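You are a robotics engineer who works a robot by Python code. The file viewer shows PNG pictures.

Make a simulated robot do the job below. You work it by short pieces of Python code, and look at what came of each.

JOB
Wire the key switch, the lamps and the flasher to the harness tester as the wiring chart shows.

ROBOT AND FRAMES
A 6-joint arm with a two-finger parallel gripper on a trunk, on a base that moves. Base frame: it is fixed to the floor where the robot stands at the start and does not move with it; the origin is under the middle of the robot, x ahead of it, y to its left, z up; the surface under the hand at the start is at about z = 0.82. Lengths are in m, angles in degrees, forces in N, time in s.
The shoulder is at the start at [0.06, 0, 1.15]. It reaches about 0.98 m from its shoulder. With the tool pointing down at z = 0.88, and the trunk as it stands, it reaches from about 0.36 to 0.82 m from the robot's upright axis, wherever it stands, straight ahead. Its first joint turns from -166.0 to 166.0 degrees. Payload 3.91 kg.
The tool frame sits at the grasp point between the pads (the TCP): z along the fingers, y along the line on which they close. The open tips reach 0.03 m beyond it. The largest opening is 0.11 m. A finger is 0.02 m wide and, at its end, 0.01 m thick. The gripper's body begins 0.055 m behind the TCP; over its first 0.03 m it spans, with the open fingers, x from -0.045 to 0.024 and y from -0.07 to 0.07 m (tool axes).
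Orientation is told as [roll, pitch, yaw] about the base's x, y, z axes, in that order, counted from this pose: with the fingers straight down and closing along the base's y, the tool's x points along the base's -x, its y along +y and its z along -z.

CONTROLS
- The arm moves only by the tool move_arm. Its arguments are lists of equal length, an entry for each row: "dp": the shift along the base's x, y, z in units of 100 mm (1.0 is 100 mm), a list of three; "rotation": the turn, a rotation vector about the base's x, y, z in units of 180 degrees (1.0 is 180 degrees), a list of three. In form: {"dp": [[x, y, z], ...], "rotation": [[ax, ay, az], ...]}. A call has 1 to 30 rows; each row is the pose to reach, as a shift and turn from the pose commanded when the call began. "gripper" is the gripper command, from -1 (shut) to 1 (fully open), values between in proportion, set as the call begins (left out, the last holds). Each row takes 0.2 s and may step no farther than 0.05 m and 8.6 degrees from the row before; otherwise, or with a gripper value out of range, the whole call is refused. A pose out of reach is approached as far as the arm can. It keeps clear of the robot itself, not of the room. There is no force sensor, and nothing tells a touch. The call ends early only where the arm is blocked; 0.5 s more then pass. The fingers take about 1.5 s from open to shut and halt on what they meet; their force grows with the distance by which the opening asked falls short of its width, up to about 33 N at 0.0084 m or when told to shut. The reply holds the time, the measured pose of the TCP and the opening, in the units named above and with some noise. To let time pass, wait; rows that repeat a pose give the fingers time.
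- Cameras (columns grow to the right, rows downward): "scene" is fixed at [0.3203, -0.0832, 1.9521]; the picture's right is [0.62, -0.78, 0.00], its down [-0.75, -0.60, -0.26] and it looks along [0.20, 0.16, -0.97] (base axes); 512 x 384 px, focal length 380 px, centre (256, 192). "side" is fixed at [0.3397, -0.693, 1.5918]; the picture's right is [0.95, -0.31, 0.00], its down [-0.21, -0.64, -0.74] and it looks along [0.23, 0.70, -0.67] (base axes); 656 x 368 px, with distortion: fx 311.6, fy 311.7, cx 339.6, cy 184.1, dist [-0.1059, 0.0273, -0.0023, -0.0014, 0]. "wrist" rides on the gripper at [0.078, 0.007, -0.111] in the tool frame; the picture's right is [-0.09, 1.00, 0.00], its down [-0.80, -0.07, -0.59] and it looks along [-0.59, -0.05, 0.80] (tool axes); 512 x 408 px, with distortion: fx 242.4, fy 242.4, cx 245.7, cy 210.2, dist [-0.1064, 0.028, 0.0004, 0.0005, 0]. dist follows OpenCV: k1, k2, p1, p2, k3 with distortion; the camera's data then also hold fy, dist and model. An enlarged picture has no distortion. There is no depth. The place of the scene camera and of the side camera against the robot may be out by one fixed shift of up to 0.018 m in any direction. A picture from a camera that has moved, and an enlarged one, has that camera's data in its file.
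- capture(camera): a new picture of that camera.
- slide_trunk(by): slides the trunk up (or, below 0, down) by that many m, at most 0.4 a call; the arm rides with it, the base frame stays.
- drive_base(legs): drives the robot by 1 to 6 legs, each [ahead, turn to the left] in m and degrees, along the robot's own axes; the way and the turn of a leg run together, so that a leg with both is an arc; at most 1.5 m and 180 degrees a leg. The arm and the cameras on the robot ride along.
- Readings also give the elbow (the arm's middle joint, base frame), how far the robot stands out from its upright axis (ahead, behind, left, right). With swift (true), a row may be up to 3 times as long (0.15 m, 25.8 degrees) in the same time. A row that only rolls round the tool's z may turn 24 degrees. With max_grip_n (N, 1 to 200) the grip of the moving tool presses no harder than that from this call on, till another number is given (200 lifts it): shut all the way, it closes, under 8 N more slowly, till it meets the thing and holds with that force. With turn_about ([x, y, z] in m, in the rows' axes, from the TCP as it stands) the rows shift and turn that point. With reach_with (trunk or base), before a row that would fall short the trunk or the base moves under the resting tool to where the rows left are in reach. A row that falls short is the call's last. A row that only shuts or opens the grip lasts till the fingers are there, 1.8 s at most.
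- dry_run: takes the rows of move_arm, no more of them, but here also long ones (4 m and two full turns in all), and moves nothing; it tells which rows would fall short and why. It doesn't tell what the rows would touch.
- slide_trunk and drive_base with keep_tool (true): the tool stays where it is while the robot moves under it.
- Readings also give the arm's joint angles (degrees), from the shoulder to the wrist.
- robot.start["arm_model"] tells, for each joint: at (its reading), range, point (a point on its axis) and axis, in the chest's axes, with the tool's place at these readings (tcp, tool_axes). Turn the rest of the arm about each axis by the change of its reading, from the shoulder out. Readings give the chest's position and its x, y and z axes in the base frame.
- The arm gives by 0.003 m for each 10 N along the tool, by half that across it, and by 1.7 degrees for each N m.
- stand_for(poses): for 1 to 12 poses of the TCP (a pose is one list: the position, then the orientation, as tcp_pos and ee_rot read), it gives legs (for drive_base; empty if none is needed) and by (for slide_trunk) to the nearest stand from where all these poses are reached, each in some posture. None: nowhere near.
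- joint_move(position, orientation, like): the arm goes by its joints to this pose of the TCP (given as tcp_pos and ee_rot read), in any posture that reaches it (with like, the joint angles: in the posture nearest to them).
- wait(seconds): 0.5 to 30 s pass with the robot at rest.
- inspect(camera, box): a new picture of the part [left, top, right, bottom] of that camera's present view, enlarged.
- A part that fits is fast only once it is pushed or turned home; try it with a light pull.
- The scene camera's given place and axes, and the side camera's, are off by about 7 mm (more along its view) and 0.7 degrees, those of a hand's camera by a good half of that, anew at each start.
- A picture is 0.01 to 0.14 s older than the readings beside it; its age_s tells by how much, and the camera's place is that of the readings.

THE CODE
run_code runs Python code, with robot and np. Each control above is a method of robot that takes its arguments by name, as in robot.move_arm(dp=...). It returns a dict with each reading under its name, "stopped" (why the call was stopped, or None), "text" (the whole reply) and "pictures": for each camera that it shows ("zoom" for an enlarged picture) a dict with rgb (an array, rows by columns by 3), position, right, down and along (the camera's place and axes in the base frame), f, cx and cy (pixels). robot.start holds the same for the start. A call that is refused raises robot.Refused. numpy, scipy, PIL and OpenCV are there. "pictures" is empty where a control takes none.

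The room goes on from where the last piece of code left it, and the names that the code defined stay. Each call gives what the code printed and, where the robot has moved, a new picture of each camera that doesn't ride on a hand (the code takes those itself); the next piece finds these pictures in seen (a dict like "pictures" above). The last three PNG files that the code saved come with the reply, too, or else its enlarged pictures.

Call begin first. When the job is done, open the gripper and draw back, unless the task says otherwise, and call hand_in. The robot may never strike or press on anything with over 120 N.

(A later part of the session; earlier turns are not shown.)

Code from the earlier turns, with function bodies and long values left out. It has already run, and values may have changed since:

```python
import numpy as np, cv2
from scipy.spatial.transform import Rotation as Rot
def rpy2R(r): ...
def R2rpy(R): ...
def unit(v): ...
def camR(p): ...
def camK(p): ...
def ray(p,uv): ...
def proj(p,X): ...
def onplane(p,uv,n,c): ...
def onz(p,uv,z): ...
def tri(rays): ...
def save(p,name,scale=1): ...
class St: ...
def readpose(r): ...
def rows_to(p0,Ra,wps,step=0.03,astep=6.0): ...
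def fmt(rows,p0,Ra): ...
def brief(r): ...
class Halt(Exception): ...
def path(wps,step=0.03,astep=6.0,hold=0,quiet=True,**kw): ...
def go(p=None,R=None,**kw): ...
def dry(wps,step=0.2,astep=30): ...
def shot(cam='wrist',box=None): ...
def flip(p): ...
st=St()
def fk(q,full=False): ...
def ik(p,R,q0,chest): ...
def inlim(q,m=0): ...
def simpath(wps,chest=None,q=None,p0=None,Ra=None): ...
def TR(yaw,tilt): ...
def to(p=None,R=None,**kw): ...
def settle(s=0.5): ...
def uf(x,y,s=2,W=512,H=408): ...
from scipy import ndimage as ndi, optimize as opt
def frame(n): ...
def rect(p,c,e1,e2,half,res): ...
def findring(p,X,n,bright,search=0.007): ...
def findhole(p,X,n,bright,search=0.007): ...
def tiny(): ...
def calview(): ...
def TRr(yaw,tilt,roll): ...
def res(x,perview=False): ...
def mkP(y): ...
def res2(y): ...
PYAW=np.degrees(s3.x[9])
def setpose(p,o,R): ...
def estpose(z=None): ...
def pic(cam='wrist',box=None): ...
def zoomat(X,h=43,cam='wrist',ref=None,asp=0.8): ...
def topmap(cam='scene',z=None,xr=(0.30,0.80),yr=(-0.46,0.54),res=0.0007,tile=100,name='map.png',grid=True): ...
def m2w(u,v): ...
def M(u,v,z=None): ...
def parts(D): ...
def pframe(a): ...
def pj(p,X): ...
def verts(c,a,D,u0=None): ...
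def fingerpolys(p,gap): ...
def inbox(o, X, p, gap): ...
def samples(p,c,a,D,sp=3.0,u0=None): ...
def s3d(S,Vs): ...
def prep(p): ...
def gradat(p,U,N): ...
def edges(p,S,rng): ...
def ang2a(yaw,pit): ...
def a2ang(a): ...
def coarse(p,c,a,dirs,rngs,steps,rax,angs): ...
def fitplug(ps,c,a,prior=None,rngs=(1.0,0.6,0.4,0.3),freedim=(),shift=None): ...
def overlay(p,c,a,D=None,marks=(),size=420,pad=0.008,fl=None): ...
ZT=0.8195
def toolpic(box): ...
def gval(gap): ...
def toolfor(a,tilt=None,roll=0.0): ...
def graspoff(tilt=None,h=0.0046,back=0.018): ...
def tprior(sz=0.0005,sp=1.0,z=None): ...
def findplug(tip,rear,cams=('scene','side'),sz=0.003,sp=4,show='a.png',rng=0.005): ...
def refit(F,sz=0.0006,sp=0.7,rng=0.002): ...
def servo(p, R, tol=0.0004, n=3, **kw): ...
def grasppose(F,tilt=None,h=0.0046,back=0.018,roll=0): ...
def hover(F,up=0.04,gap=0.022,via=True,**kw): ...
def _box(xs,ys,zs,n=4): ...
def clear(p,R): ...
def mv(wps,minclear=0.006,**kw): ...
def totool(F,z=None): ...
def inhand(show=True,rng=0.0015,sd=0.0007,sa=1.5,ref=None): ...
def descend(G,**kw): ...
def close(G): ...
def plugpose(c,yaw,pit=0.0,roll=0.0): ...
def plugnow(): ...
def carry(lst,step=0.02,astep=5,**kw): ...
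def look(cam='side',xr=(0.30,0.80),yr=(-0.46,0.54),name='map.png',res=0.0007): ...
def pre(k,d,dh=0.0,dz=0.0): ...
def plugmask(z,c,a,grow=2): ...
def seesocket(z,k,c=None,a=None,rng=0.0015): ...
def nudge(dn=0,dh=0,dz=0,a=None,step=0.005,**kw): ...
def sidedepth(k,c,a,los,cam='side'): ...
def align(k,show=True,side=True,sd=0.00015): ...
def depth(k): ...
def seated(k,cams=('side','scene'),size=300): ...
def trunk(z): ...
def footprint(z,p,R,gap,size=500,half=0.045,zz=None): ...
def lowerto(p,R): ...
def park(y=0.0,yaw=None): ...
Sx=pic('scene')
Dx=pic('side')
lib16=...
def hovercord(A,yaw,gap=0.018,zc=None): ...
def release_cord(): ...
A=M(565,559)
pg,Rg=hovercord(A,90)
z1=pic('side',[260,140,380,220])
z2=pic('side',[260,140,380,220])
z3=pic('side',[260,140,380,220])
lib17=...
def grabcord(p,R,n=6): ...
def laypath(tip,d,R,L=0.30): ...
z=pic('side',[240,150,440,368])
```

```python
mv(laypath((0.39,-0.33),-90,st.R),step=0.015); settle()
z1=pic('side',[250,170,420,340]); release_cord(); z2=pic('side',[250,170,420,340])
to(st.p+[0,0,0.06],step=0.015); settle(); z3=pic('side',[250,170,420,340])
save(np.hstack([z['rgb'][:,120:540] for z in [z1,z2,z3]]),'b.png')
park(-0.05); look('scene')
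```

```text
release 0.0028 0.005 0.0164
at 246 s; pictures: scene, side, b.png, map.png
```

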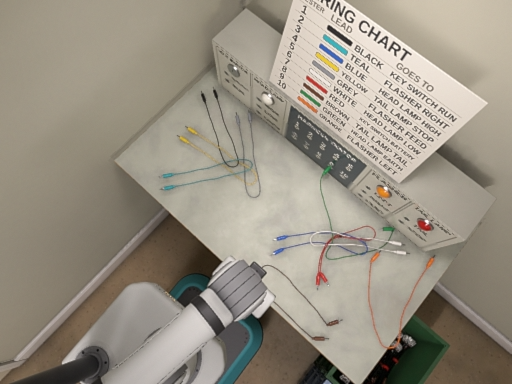

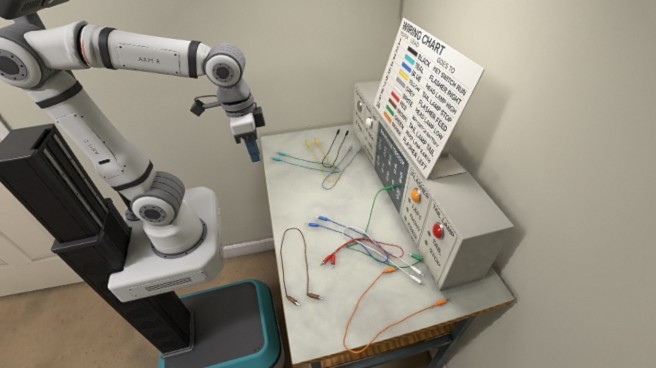

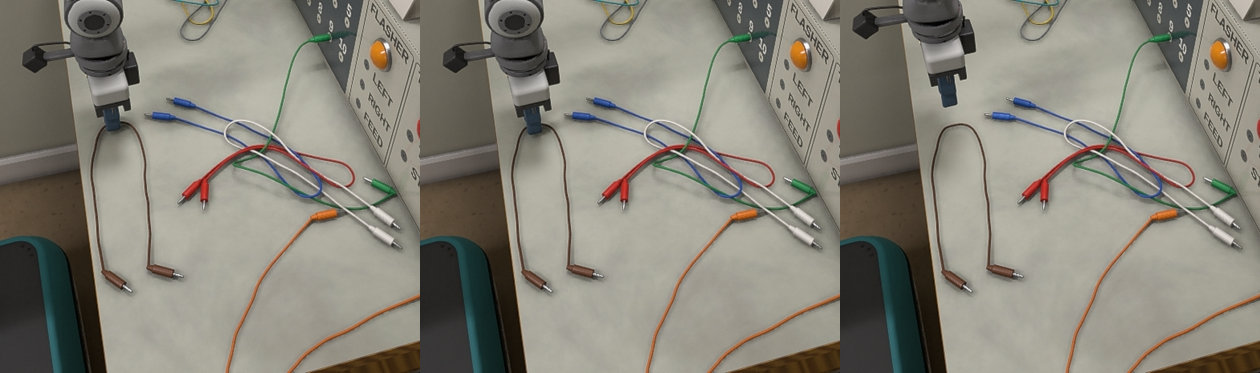

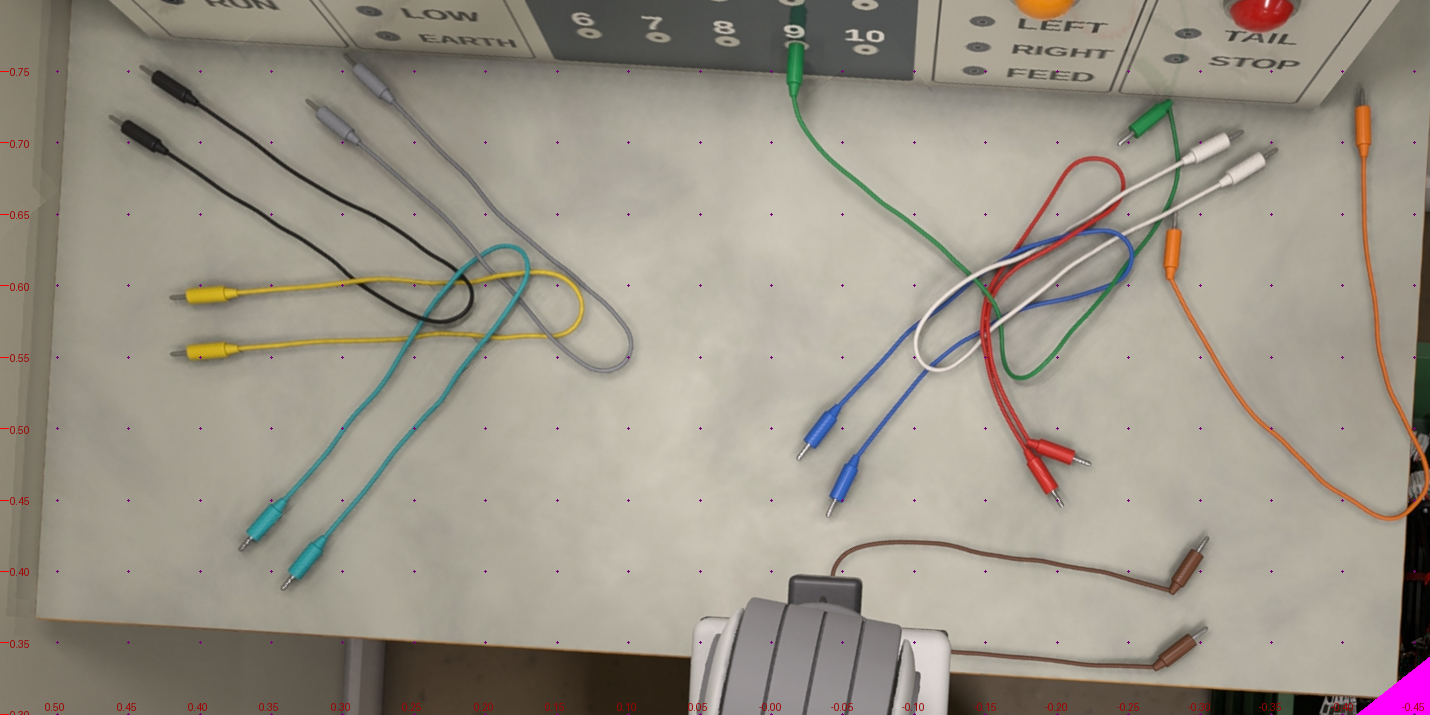

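```python
A=M(620,367); pg,Rg=hovercord(A,-43)
grabcord(pg,Rg)
mv([(st.p+[-0.02,-0.02,0.05],st.R),(st.p+[-0.03,-0.03,0.14],st.R)],step=0.012); settle()
z=pic('side',[260,110,390,210]); save(z,'b.png',1.6)
```

```text
lowered, err [-0.1  0.3 -0.5]
cord gap 0.0027
at 259 s; pictures: scene, side, a.png, b.png
```

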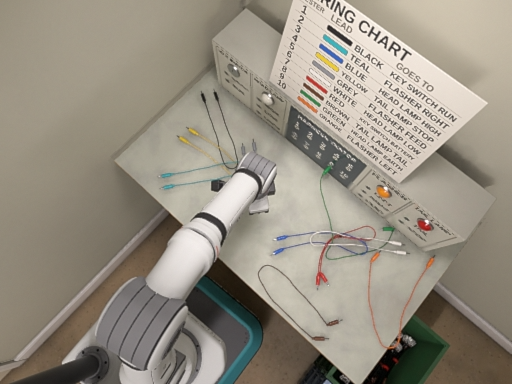

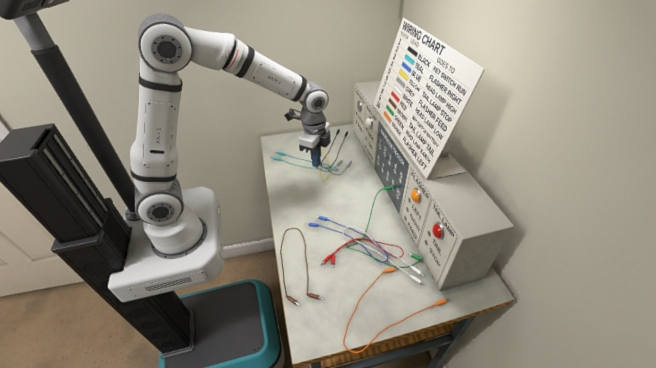

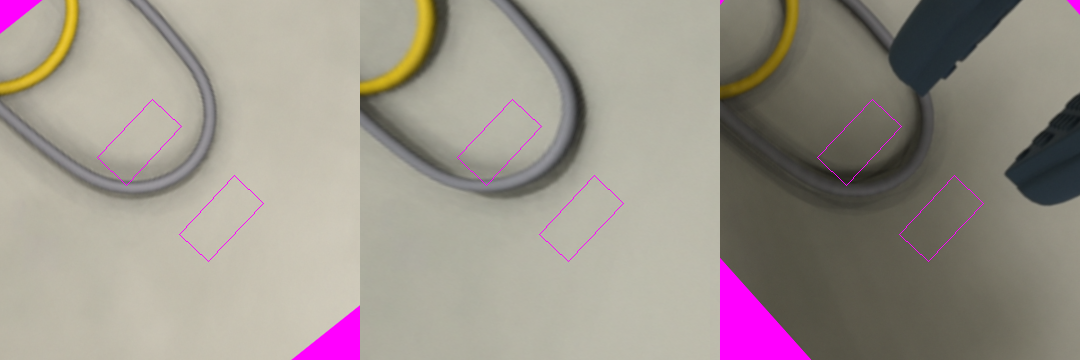

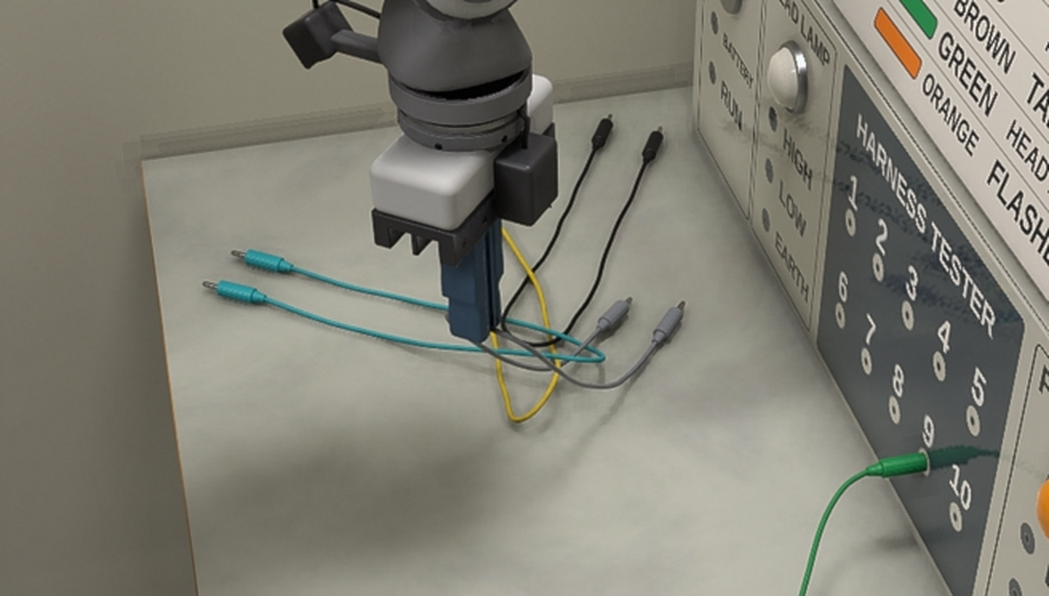

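```python
mv([([0.52,0.09,1.08],st.R),([0.55,0.13,1.20],st.R)],step=0.012); settle(1)
z=pic('side',[250,60,410,210]); save(z,'b.png',1.6)
```

```text
at 267 s; pictures: scene, side, b.png
```

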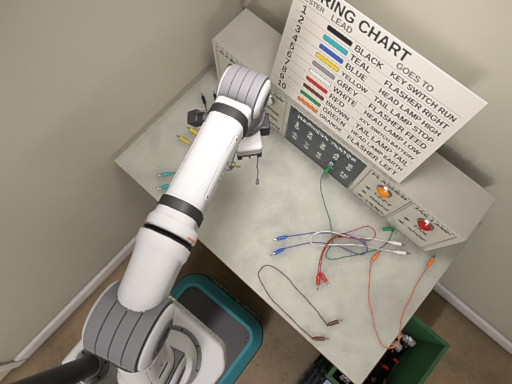

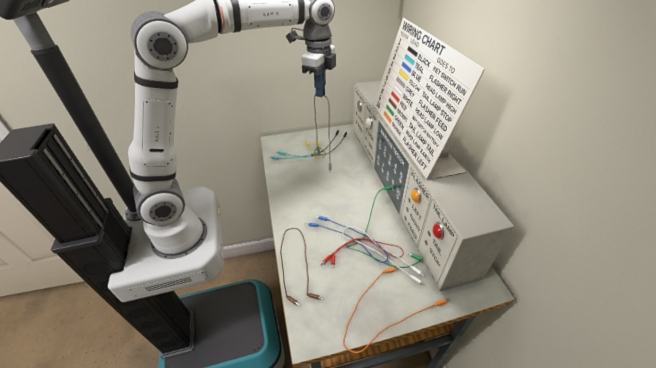

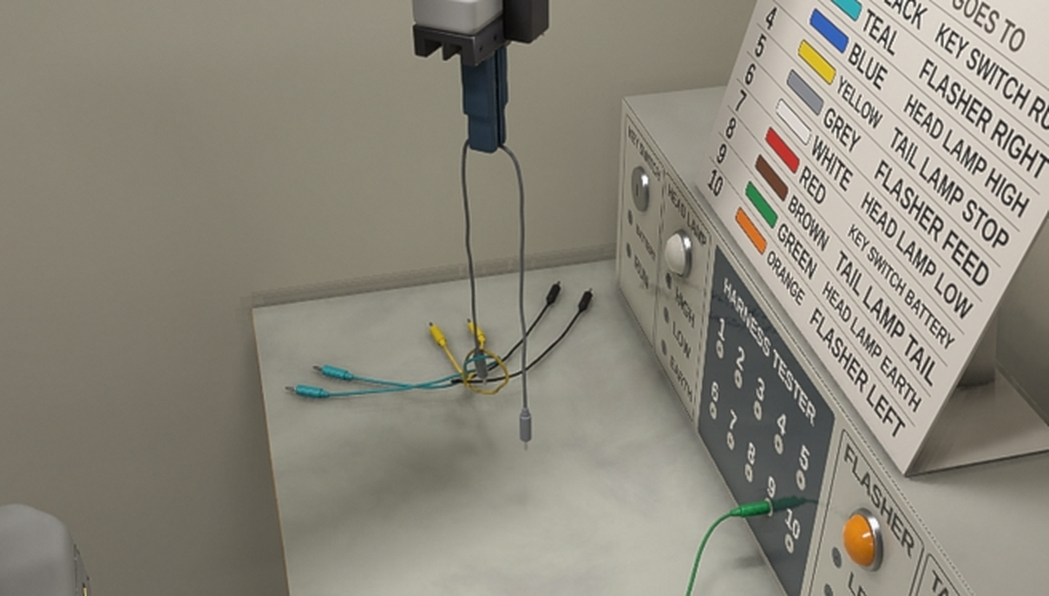

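```python
z1=pic('side',[290,130,350,175])
to(st.p+[0,0.01,0.05],step=0.01); settle(1)
z2=pic('side',[285,115,355,175])
save(np.hstack([z1['rgb'],z2['rgb']]),'b.png',1.2)
```

```text
at 273 s; pictures: scene, side, b.png
```

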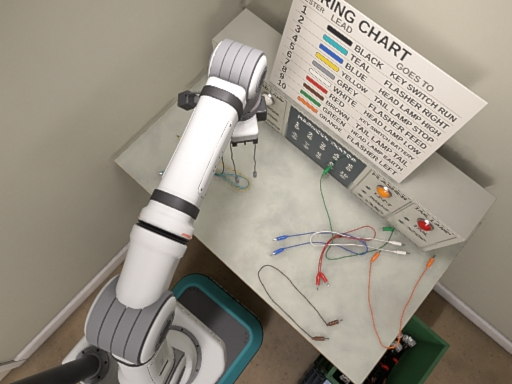

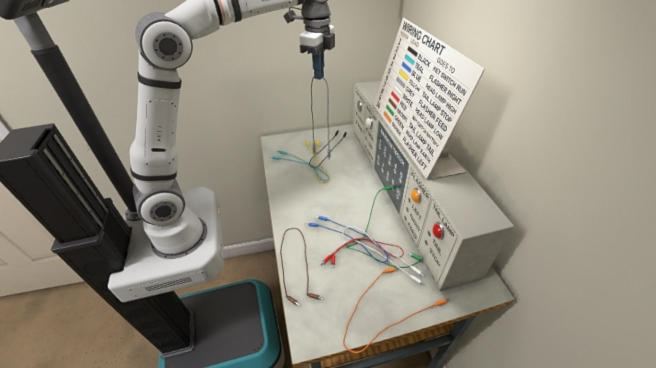

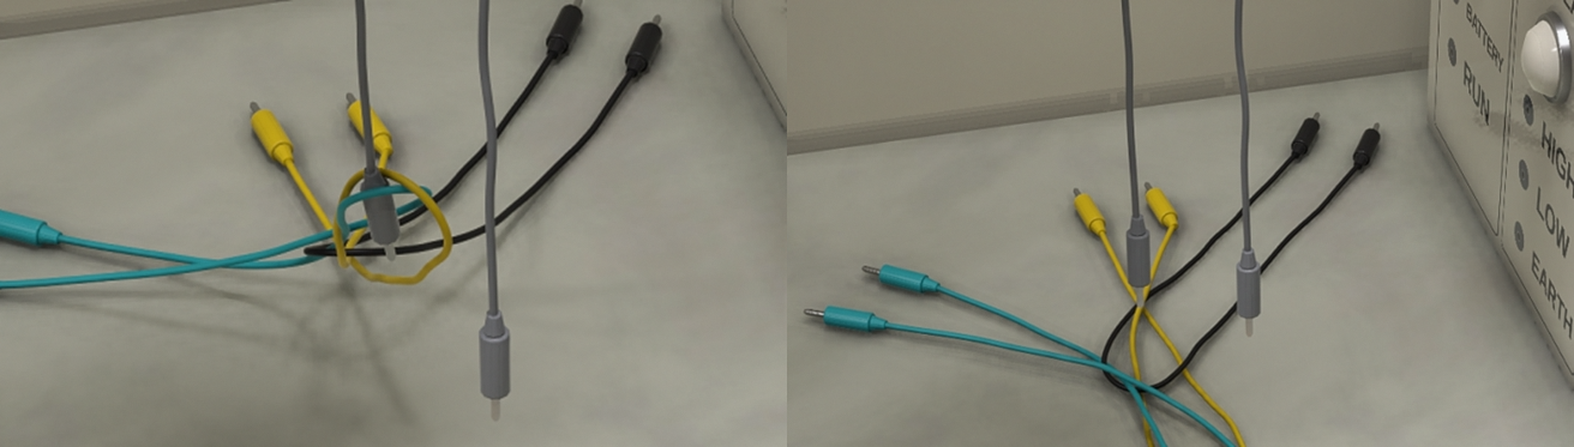

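```python
mv([([0.41,0.22,1.21],TR(0,0))],step=0.02); settle(2)
mv(laypath((0.405,0.275),90,st.R),step=0.015); settle()
release_cord()
to(st.p+[0,0,0.06],step=0.015); settle()
def park(y=0.0,yaw=None):
    mv([([*st.p[:2],max(st.p[2],1.0)],st.R),([0.27,y,1.15],TR(PYAW if yaw is None else yaw,0))]); settle()
park(-0.05); look('scene')
```

```text
release 0.0028 0.0046 0.0157
at 296 s; pictures: scene, side, map.png
```

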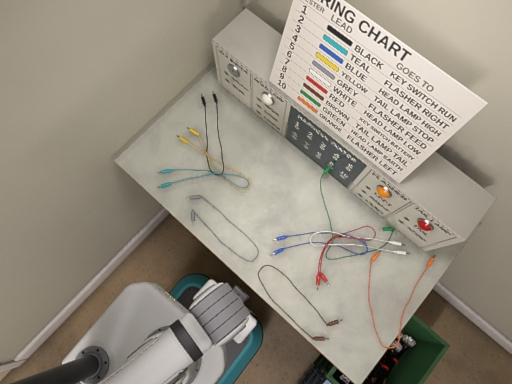

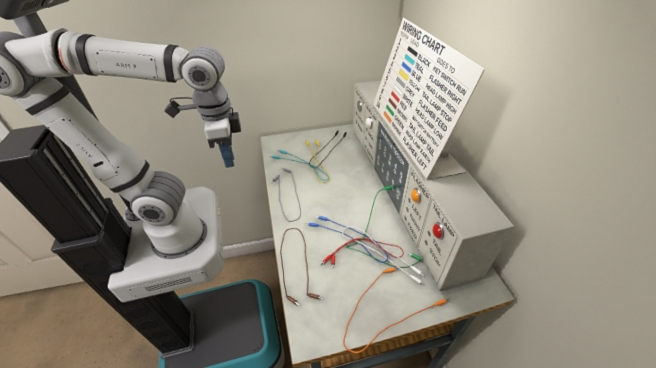

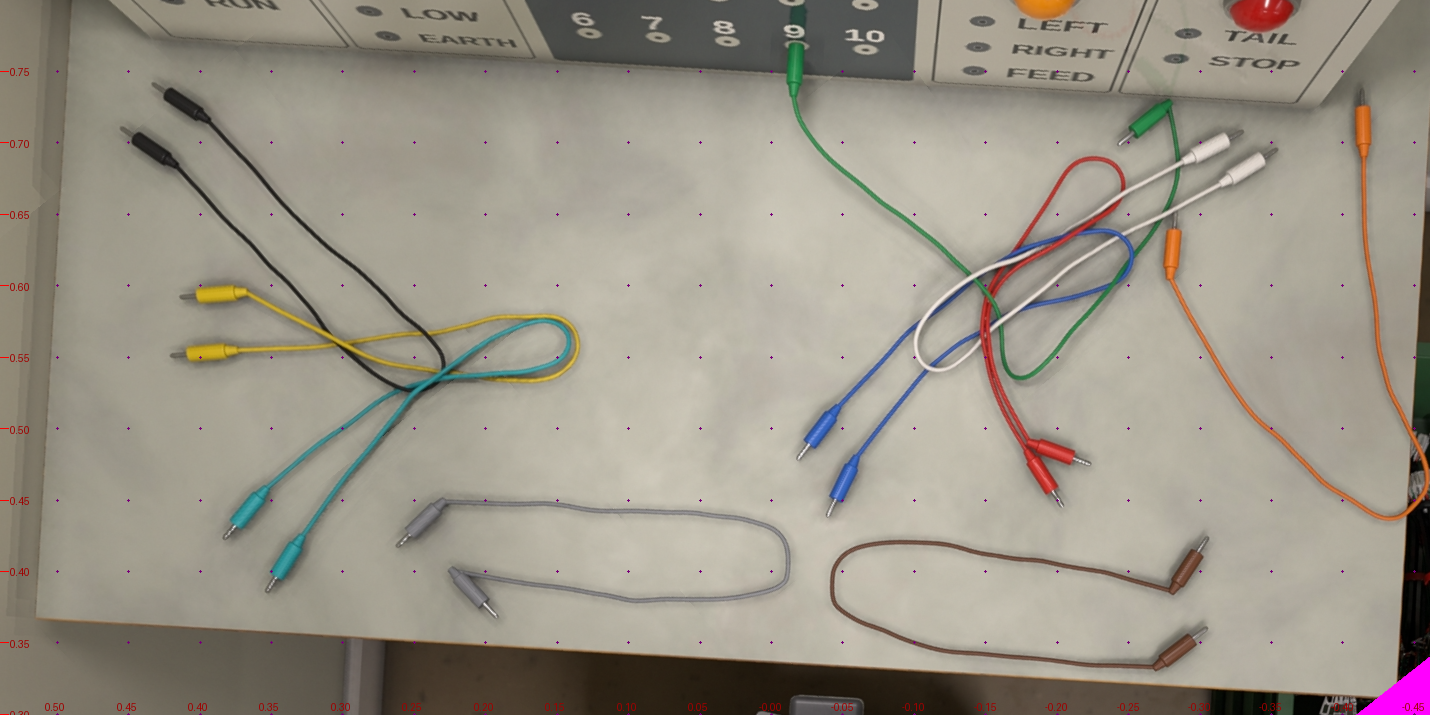

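```python
z1=pic('scene',[195,150,255,195]); z2=pic('side',[295,148,340,188])
save(z1,'a.png',2); save(z2,'b.png',1.6)
```

```text
at 296 s; pictures: a.png, b.png
```

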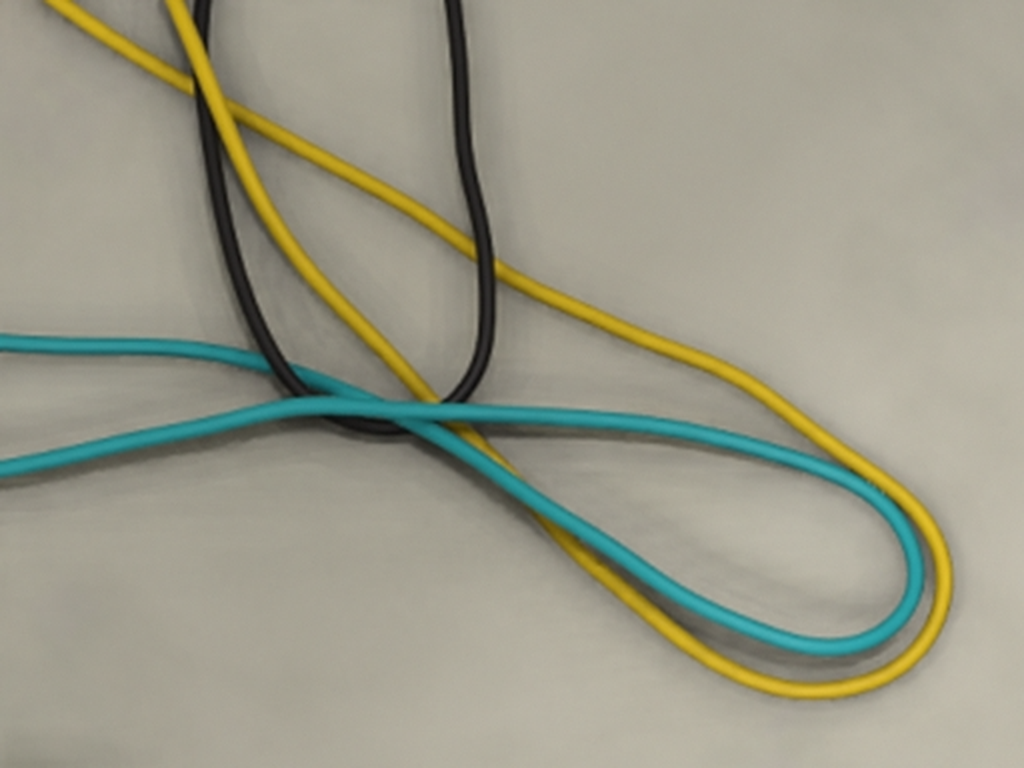

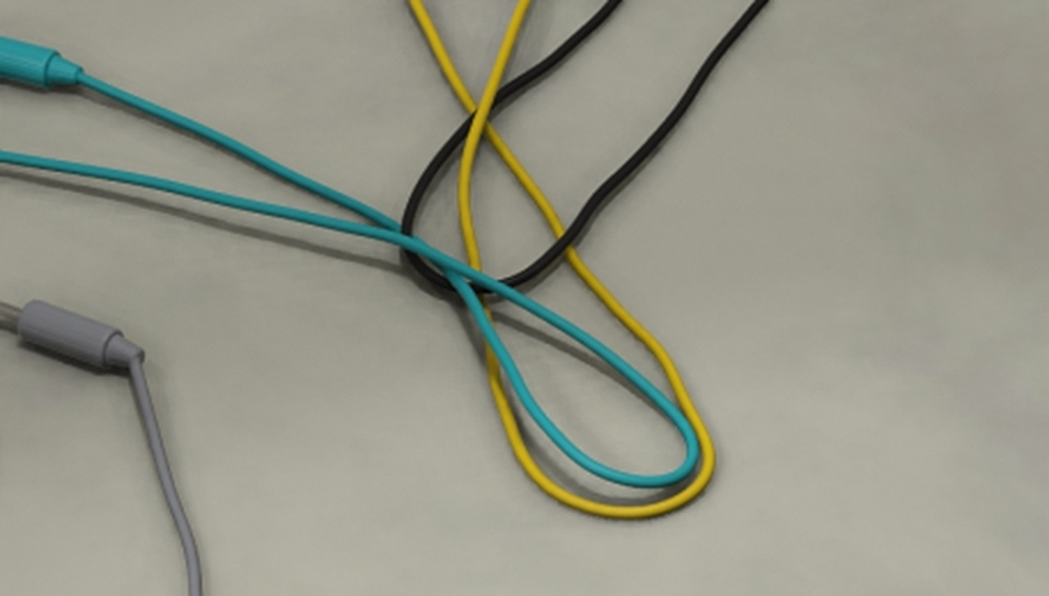

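```python
def cordpts(z,mask):
    from skimage.morphology import skeletonize
    return np.argwhere(skeletonize(mask))[:,::-1].astype(float)
def hsvmask(rgb,h0,h1,s=90,v=40):
    H=cv2.cvtColor(rgb,cv2.COLOR_RGB2HSV); return (H[...,0]>=h0)&(H[...,0]<=h1)&(H[...,1]>s)&(H[...,2]>v)
def ridge(mask):
    d=ndi.distance_transform_edt(mask); return np.argwhere((d>=ndi.maximum_filter(d,3)-0.3)&(d>1.5))[:,::-1].astype(float),d
def cord3d(za,zb,ma,mb,zr=(0.819,0.85),every=25):
    pa,_=ridge(ma); _,db=ridge(mb); db=ndi.gaussian_filter(db,1); out=[]; prep(zb); zs=np.arange(*zr,0.0003)
    for u in pa[::every]:
        o,d=ray(za,u); X=o+d*((zs-o[2])/d[2])[:,None]; U=pj(zb,X); v=ndi.map_coordinates(db,[U[:,1],U[:,0]],order=1)
        if v.max()>1: out.append(X[v.argmax()])
    return np.array(out)
for nm,(h0,h1) in [('teal',(80,100)),('yellow',(18,32))]:
    P=cord3d(z1,z2,hsvmask(z1['rgb'],h0,h1,120),hsvmask(z2['rgb'],h0,h1,120),every=14); P=P[P[:,1]<0.225]
    print(nm,[(round(p[0],3),round(p[1],3),round((p[2]-ZT)*1000,1)) for p in P.tolist()])
```

```text
teal [(0.544, 0.222, 10.0), (0.542, 0.223, 10.3), (0.545, 0.219, 10.3), (0.548, 0.216, 9.1), (0.546, 0.217, 10.0), (0.55, 0.214, 8.8), (0.553, 0.21, 7.6), (0.552, 0.211, 8.5), (0.555, 0.207, 7.3), (0.556, 0.206, 7.3), (0.563, 0.194, 5.5), (0.565, 0.192, 4.0), (0.534, 0.223, 16.6), (0.568, 0.186, 3.1), (0.534, 0.219, 19.6), (0.571, 0.179, 2.8), (0.535, 0.218, 12.1), (0.573, 0.174, 2.2), (0.535, 0.212, 14.8), (0.576, 0.165, 1.3), (0.536, 0.206, 11.2), (0.576, 0.157, -0.5), (0.537, 0.195, 10.9), (0.538, 0.191, 10.9), (0.567, 0.143, 26.2), (0.537, 0.182, 15.1), (0.569, 0.145, 2.5), (0.568, 0.144, 2.8), (0.538, 0.172, 13.0), (0.54, 0.165, 12.4), (0.558, 0.142, 6.1), (0.543, 0.155, 11.5), (0.544, 0.152, 10.6), (0.551, 0.145, 8.2),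 (0.548, 0.147, 9.4), (0.548, 0.147, 10.0)]
yellow [(0.573, 0.218, 0.1), (0.577, 0.201, 1.0), (0.578, 0.186, 3.4), (0.579, 0.182, 0.1), (0.579, 0.175, 1.3), (0.535, 0.213, 26.8), (0.534, 0.21, 29.2), (0.579, 0.163, 4.3), (0.58, 0.158, 0.1), (0.579, 0.152, 0.1), (0.578, 0.147, 0.7), (0.536, 0.196, -0.5), (0.574, 0.142, 0.7), (0.535, 0.184, 2.2), (0.535, 0.18, 0.7), (0.534, 0.176, 4.6), (0.533, 0.171, 8.2), (0.562, 0.136, 0.7), (0.559, 0.136, 1.0), (0.535, 0.161, 2.8), (0.553, 0.137, 1.0), (0.536, 0.156, 1.9), (0.539, 0.15, 1.3), (0.542, 0.146, 1.0)]
at 296 s; pictures: none, as the robot has not moved
```

```python
A=np.array([0.5425,0.157,ZT+0.011]); pg,Rg=hovercord(A,-70,gap=0.016,zc=ZT+0.0302+0.0055)
grabcord(pg,Rg)
mv([(st.p+[0.0,0.0,0.05],st.R),(st.p+[-0.005,0.03,0.15],st.R)],step=0.012); settle()
z=pic('side',[260,110,390,210]); save(z,'b.png',1.3)
```

```text
lowered, err [ 0.4  0.8 -0. ]
cord gap 0.003
at 312 s; pictures: scene, side, a.png, b.png
```

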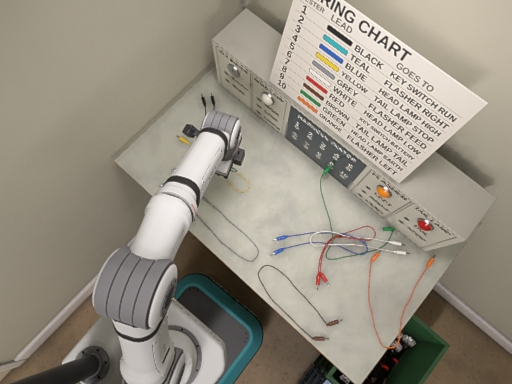

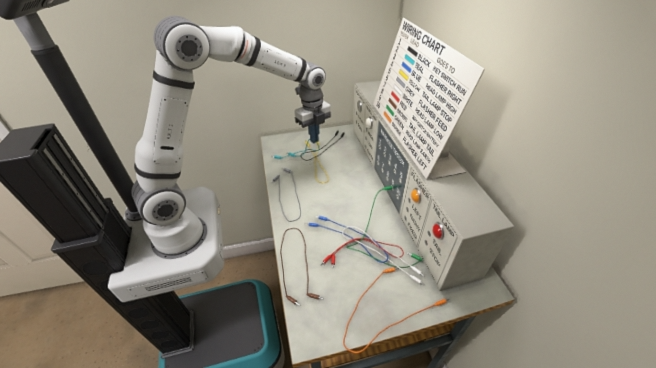

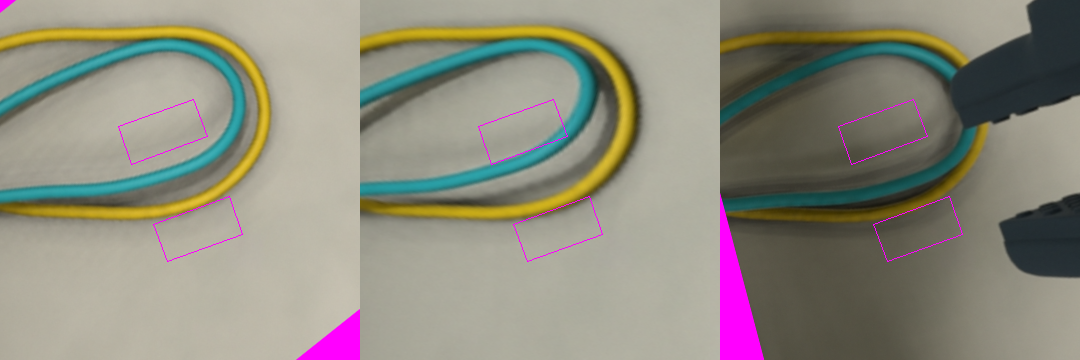

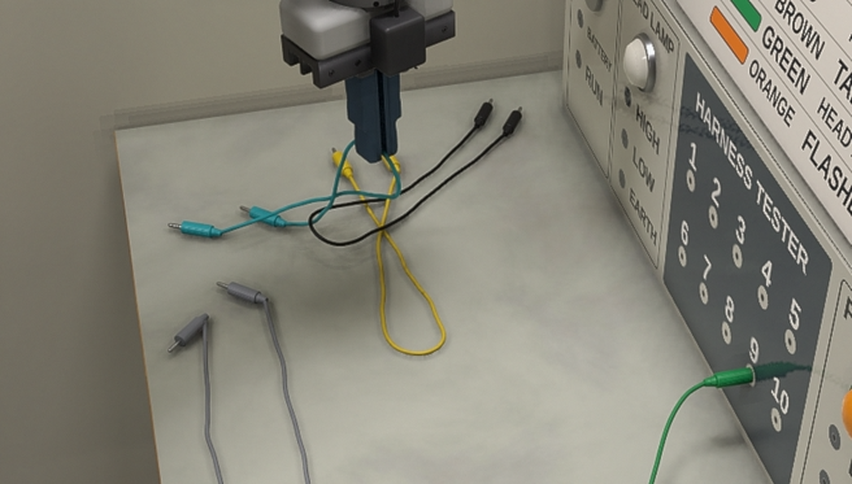

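```python
mv([([0.53,0.23,1.10],st.R),([0.53,0.24,1.23],st.R)],step=0.012); settle(1)
z=pic('side',[240,50,410,210]); save(z,'b.png',1.3)
```

```text
at 319 s; pictures: scene, side, b.png
```

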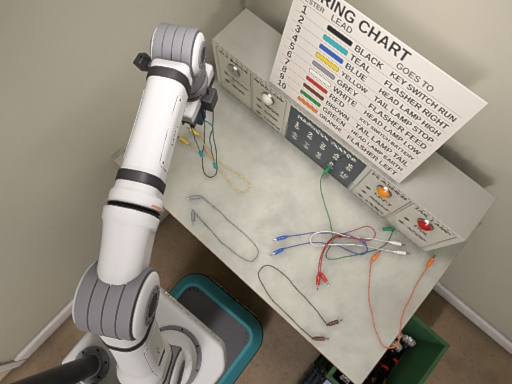

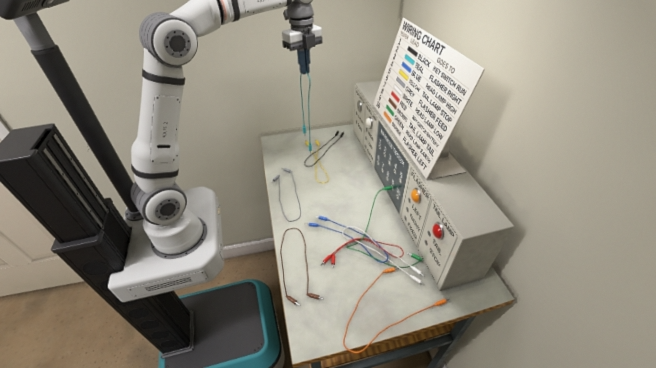

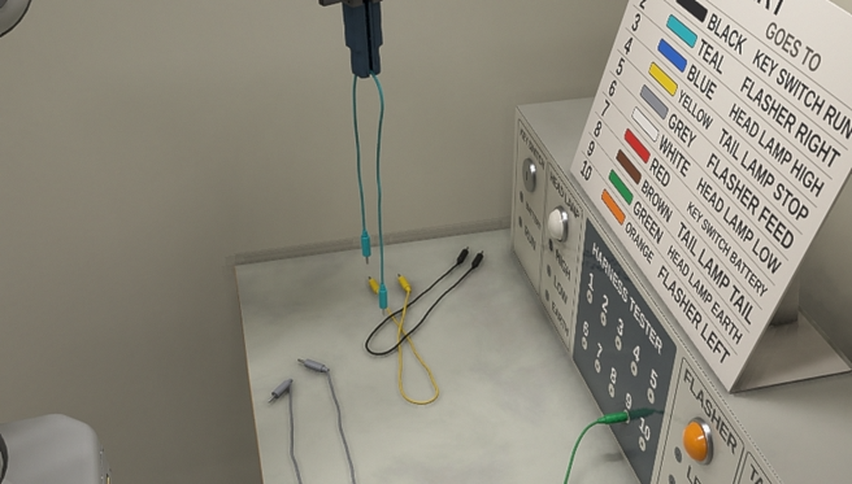

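```python
Rp=TR(-90,0)
mv([([0.52,0.0,1.23],st.R),([0.60,-0.35,1.20],Rp)],step=0.02); settle(2)
y=-0.35
mv([([0.605,y,1.165],Rp),([0.57,y,1.115],Rp),([0.50,y,1.05],Rp),([0.43,y,0.965],Rp),([0.375,y,0.89],Rp),([0.36,y,0.86],Rp)],step=0.015); settle()
release_cord()
to(st.p+[0,0,0.06],step=0.015); settle()
park(-0.05); look('scene')
```

```text
release 0.0031 0.0041 0.0156
at 352 s; pictures: scene, side, map.png
```

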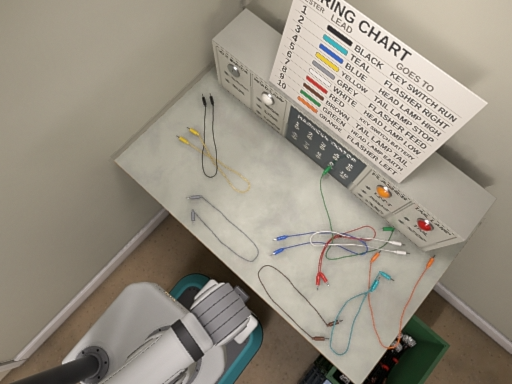

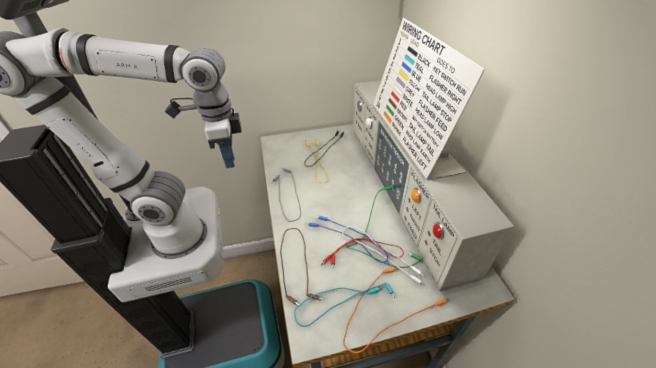

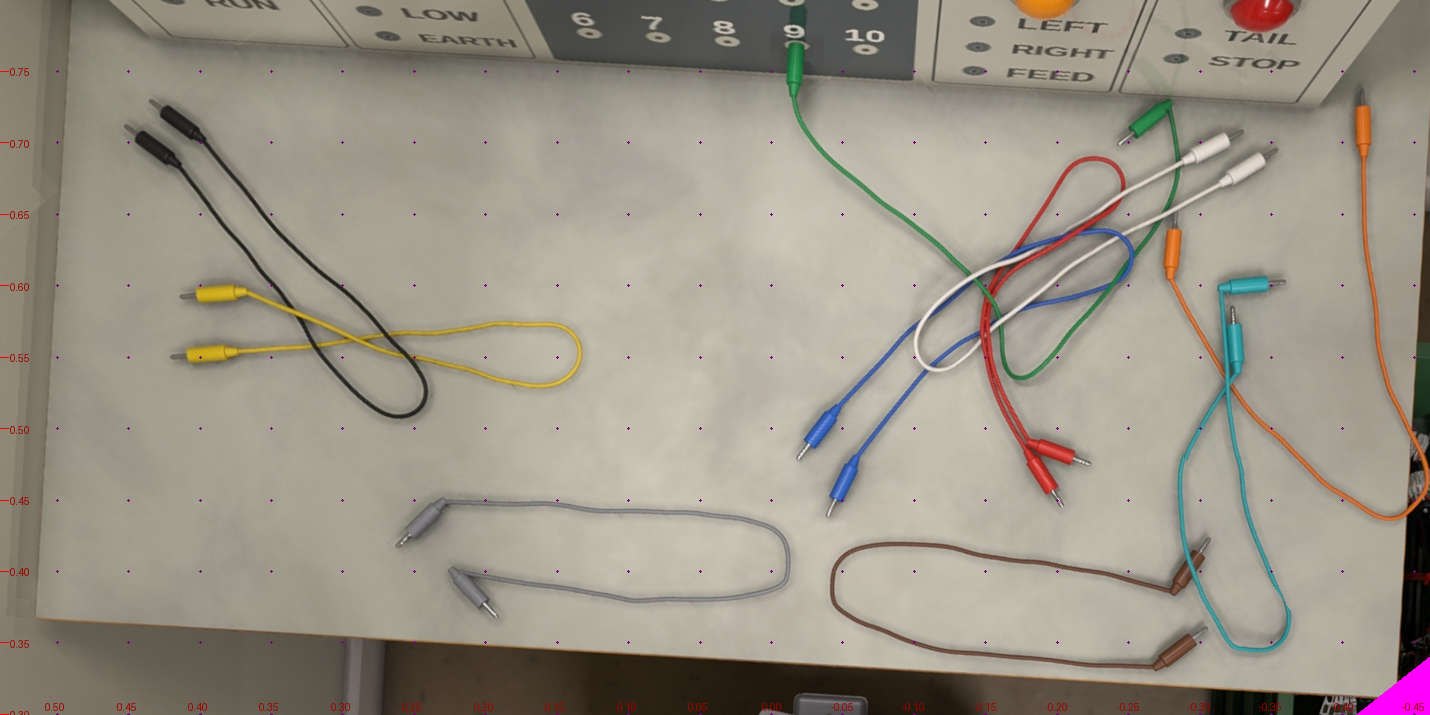

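```python
A=M(580,355); pg,Rg=hovercord(A,0)
grabcord(pg,Rg)
mv([(st.p+[0.0,-0.04,0.04],st.R),(st.p+[0.0,-0.02,0.17],st.R),([0.555,0.2,1.10],st.R),([0.555,0.24,1.22],st.R)],step=0.012); settle(1)
z=pic('side',[240,50,410,210]); save(z,'b.png',1.3)
```

```text
lowered, err [ 1.2 -0.1  0.1]
cord gap 0.0026
at 373 s; pictures: scene, side, a.png, b.png
```

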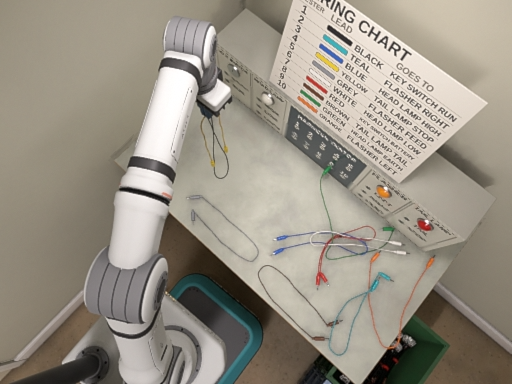

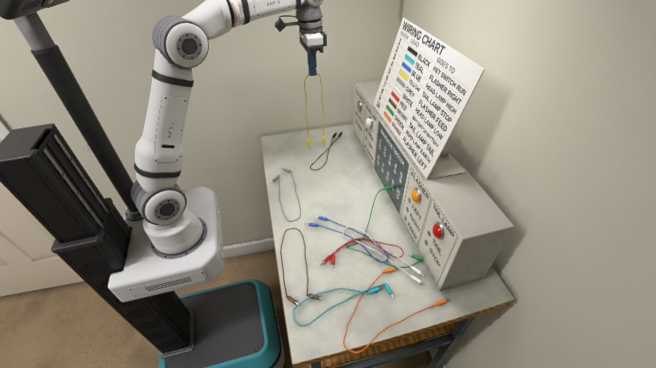

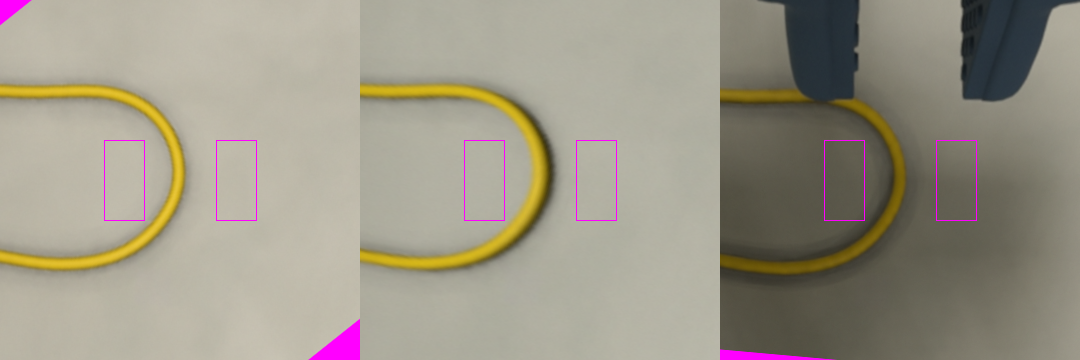

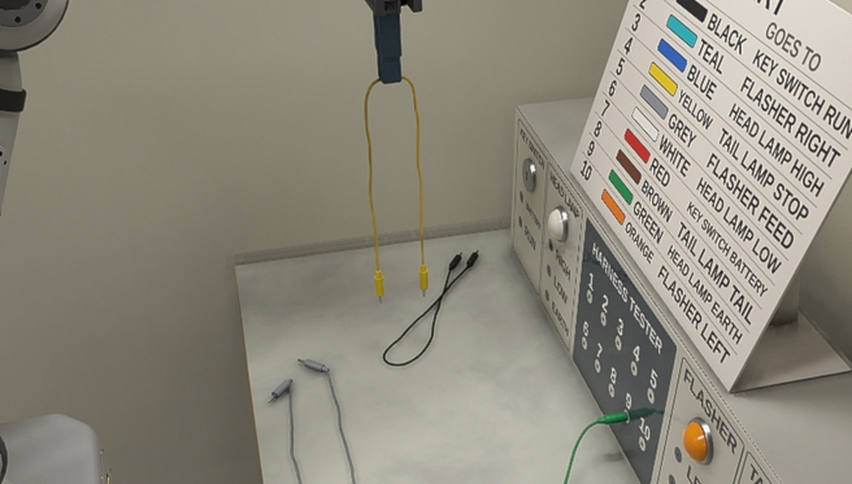

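```python
def leanout(R,p,deg):
    t=np.arctan2(p[1],p[0]-0.06); return Rot.from_rotvec(np.array([np.sin(t),-np.cos(t),0])*np.radians(deg)).as_matrix()@R
Rp=TR(100,0)
lp=laypath((0.665,0.425),10,Rp); lp=[(p,leanout(R,p,d)) for (p,R),d in zip(lp,[22,20,10,3,0,0])]
mv([([0.53,0.27,1.2],Rp),(lp[0][0]+[0,0,0.04],lp[0][1])],step=0.02); settle(2); print(brief(st.r),clear(st.p,st.R))
mv(lp,step=0.015); settle()
release_cord()
to(st.p+[0,0,0.06],step=0.015); settle()
park(-0.05); look('scene')
```

```text
t=381.2 p=[0.6342, 0.4215, 1.1849] rpy=[-20.0, -9.4, 101.7] gap=0.0026 j=[-36.3, 36.4, 0.0, 50.1, -0.1, 71.6, -63.7] stop=None [0.0811 0.2588 0.3887 0.0782]
release 0.0026 0.006 0.016
at 399 s; pictures: scene, side, map.png
```

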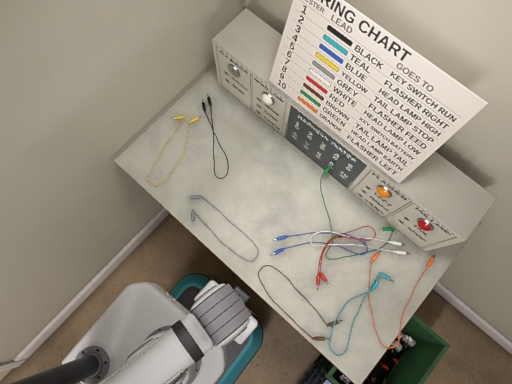

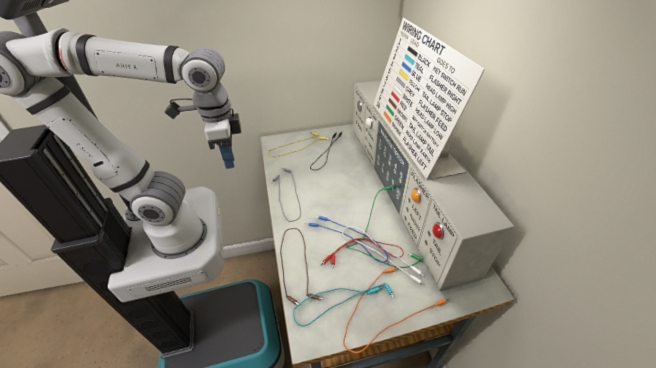

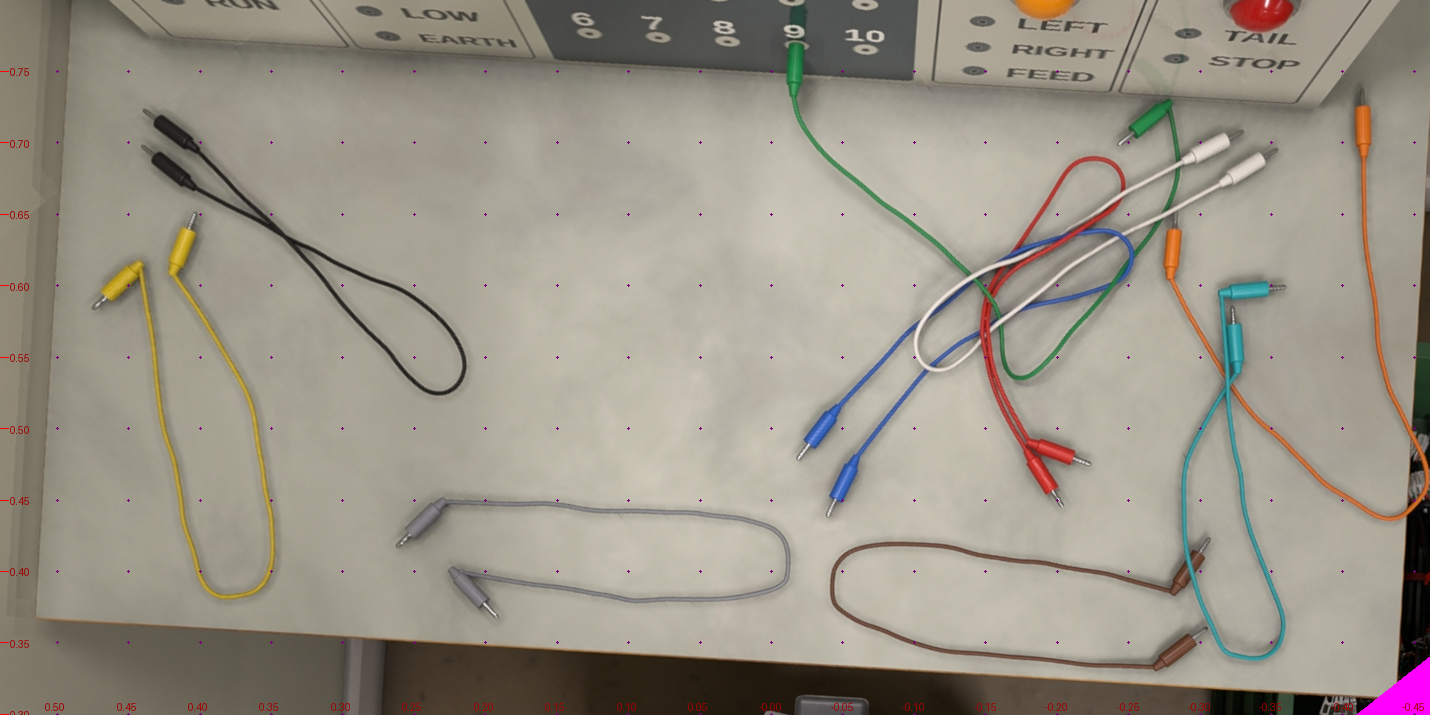

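```python
z1=pic('scene',[330,222,400,268]); z2=pic('side',[345,232,410,280])
save(z1,'a.png',2); save(z2,'b.png',1.6)
def heights(za,zb,cols,box,every=14):
    for nm in cols:
        f={'blue':lambda r:hsvmask(r,102,118,120),'green':lambda r:hsvmask(r,60,80,110,30),'red':lambda r:hsvmask(r,0,6,130)|hsvmask(r,174,180,130),'teal':lambda r:hsvmask(r,82,100,120),'yellow':lambda r:hsvmask(r,20,32,120),'orange':lambda r:hsvmask(r,7,17,150,110),'white':lambda r:(r.min(2)>np.median(r.min(2))+22)}[nm]
        P=cord3d(za,zb,f(za['rgb']),f(zb['rgb']),every=every); P=P[(P[:,0]>box[0])&(P[:,0]<box[1])&(P[:,1]>box[2])&(P[:,1]<box[3])]
        print(nm,[(round(p[0],3),round(p[1],3),round((p[2]-ZT)*1000)) for p in P.tolist()])
heights(z1,z2,['blue','green','white'],(0.58,0.66,-0.28,-0.2))
```

```text
blue [(0.638, -0.222, 4), (0.638, -0.228, 5), (0.637, -0.232, 10), (0.631, -0.238, 23), (0.631, -0.248, 8), (0.629, -0.249, 8), (0.591, -0.201, 3), (0.591, -0.206, 4), (0.592, -0.21, 4), (0.622, -0.251, 8), (0.594, -0.222, 9), (0.612, -0.25, 9), (0.608, -0.247, 9), (0.603, -0.243, 9)]
green [(0.646, -0.272, 1), (0.64, -0.268, 1), (0.63, -0.261, 2), (0.613, -0.247, 8), (0.602, -0.239, 12), (0.592, -0.232, 16)]
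white [(0.654, -0.232, 5), (0.658, -0.237, 5), (0.659, -0.239, 6), (0.608, -0.203, 7), (0.612, -0.207, 7), (0.607, -0.202, 8), (0.611, -0.206, 8), (0.614, -0.211, 7), (0.617, -0.214, 6), (0.618, -0.216, 7), (0.621, -0.221, 7), (0.624, -0.225, 5), (0.627, -0.231, 5), (0.629, -0.235, 6), (0.632, -0.24, 6), (0.639, -0.252, 5), (0.642, -0.259, 4), (0.645, -0.265, 5), (0.648, -0.271, 5), (0.651, -0.277, 5)]
at 399 s; pictures: a.png, b.png
```

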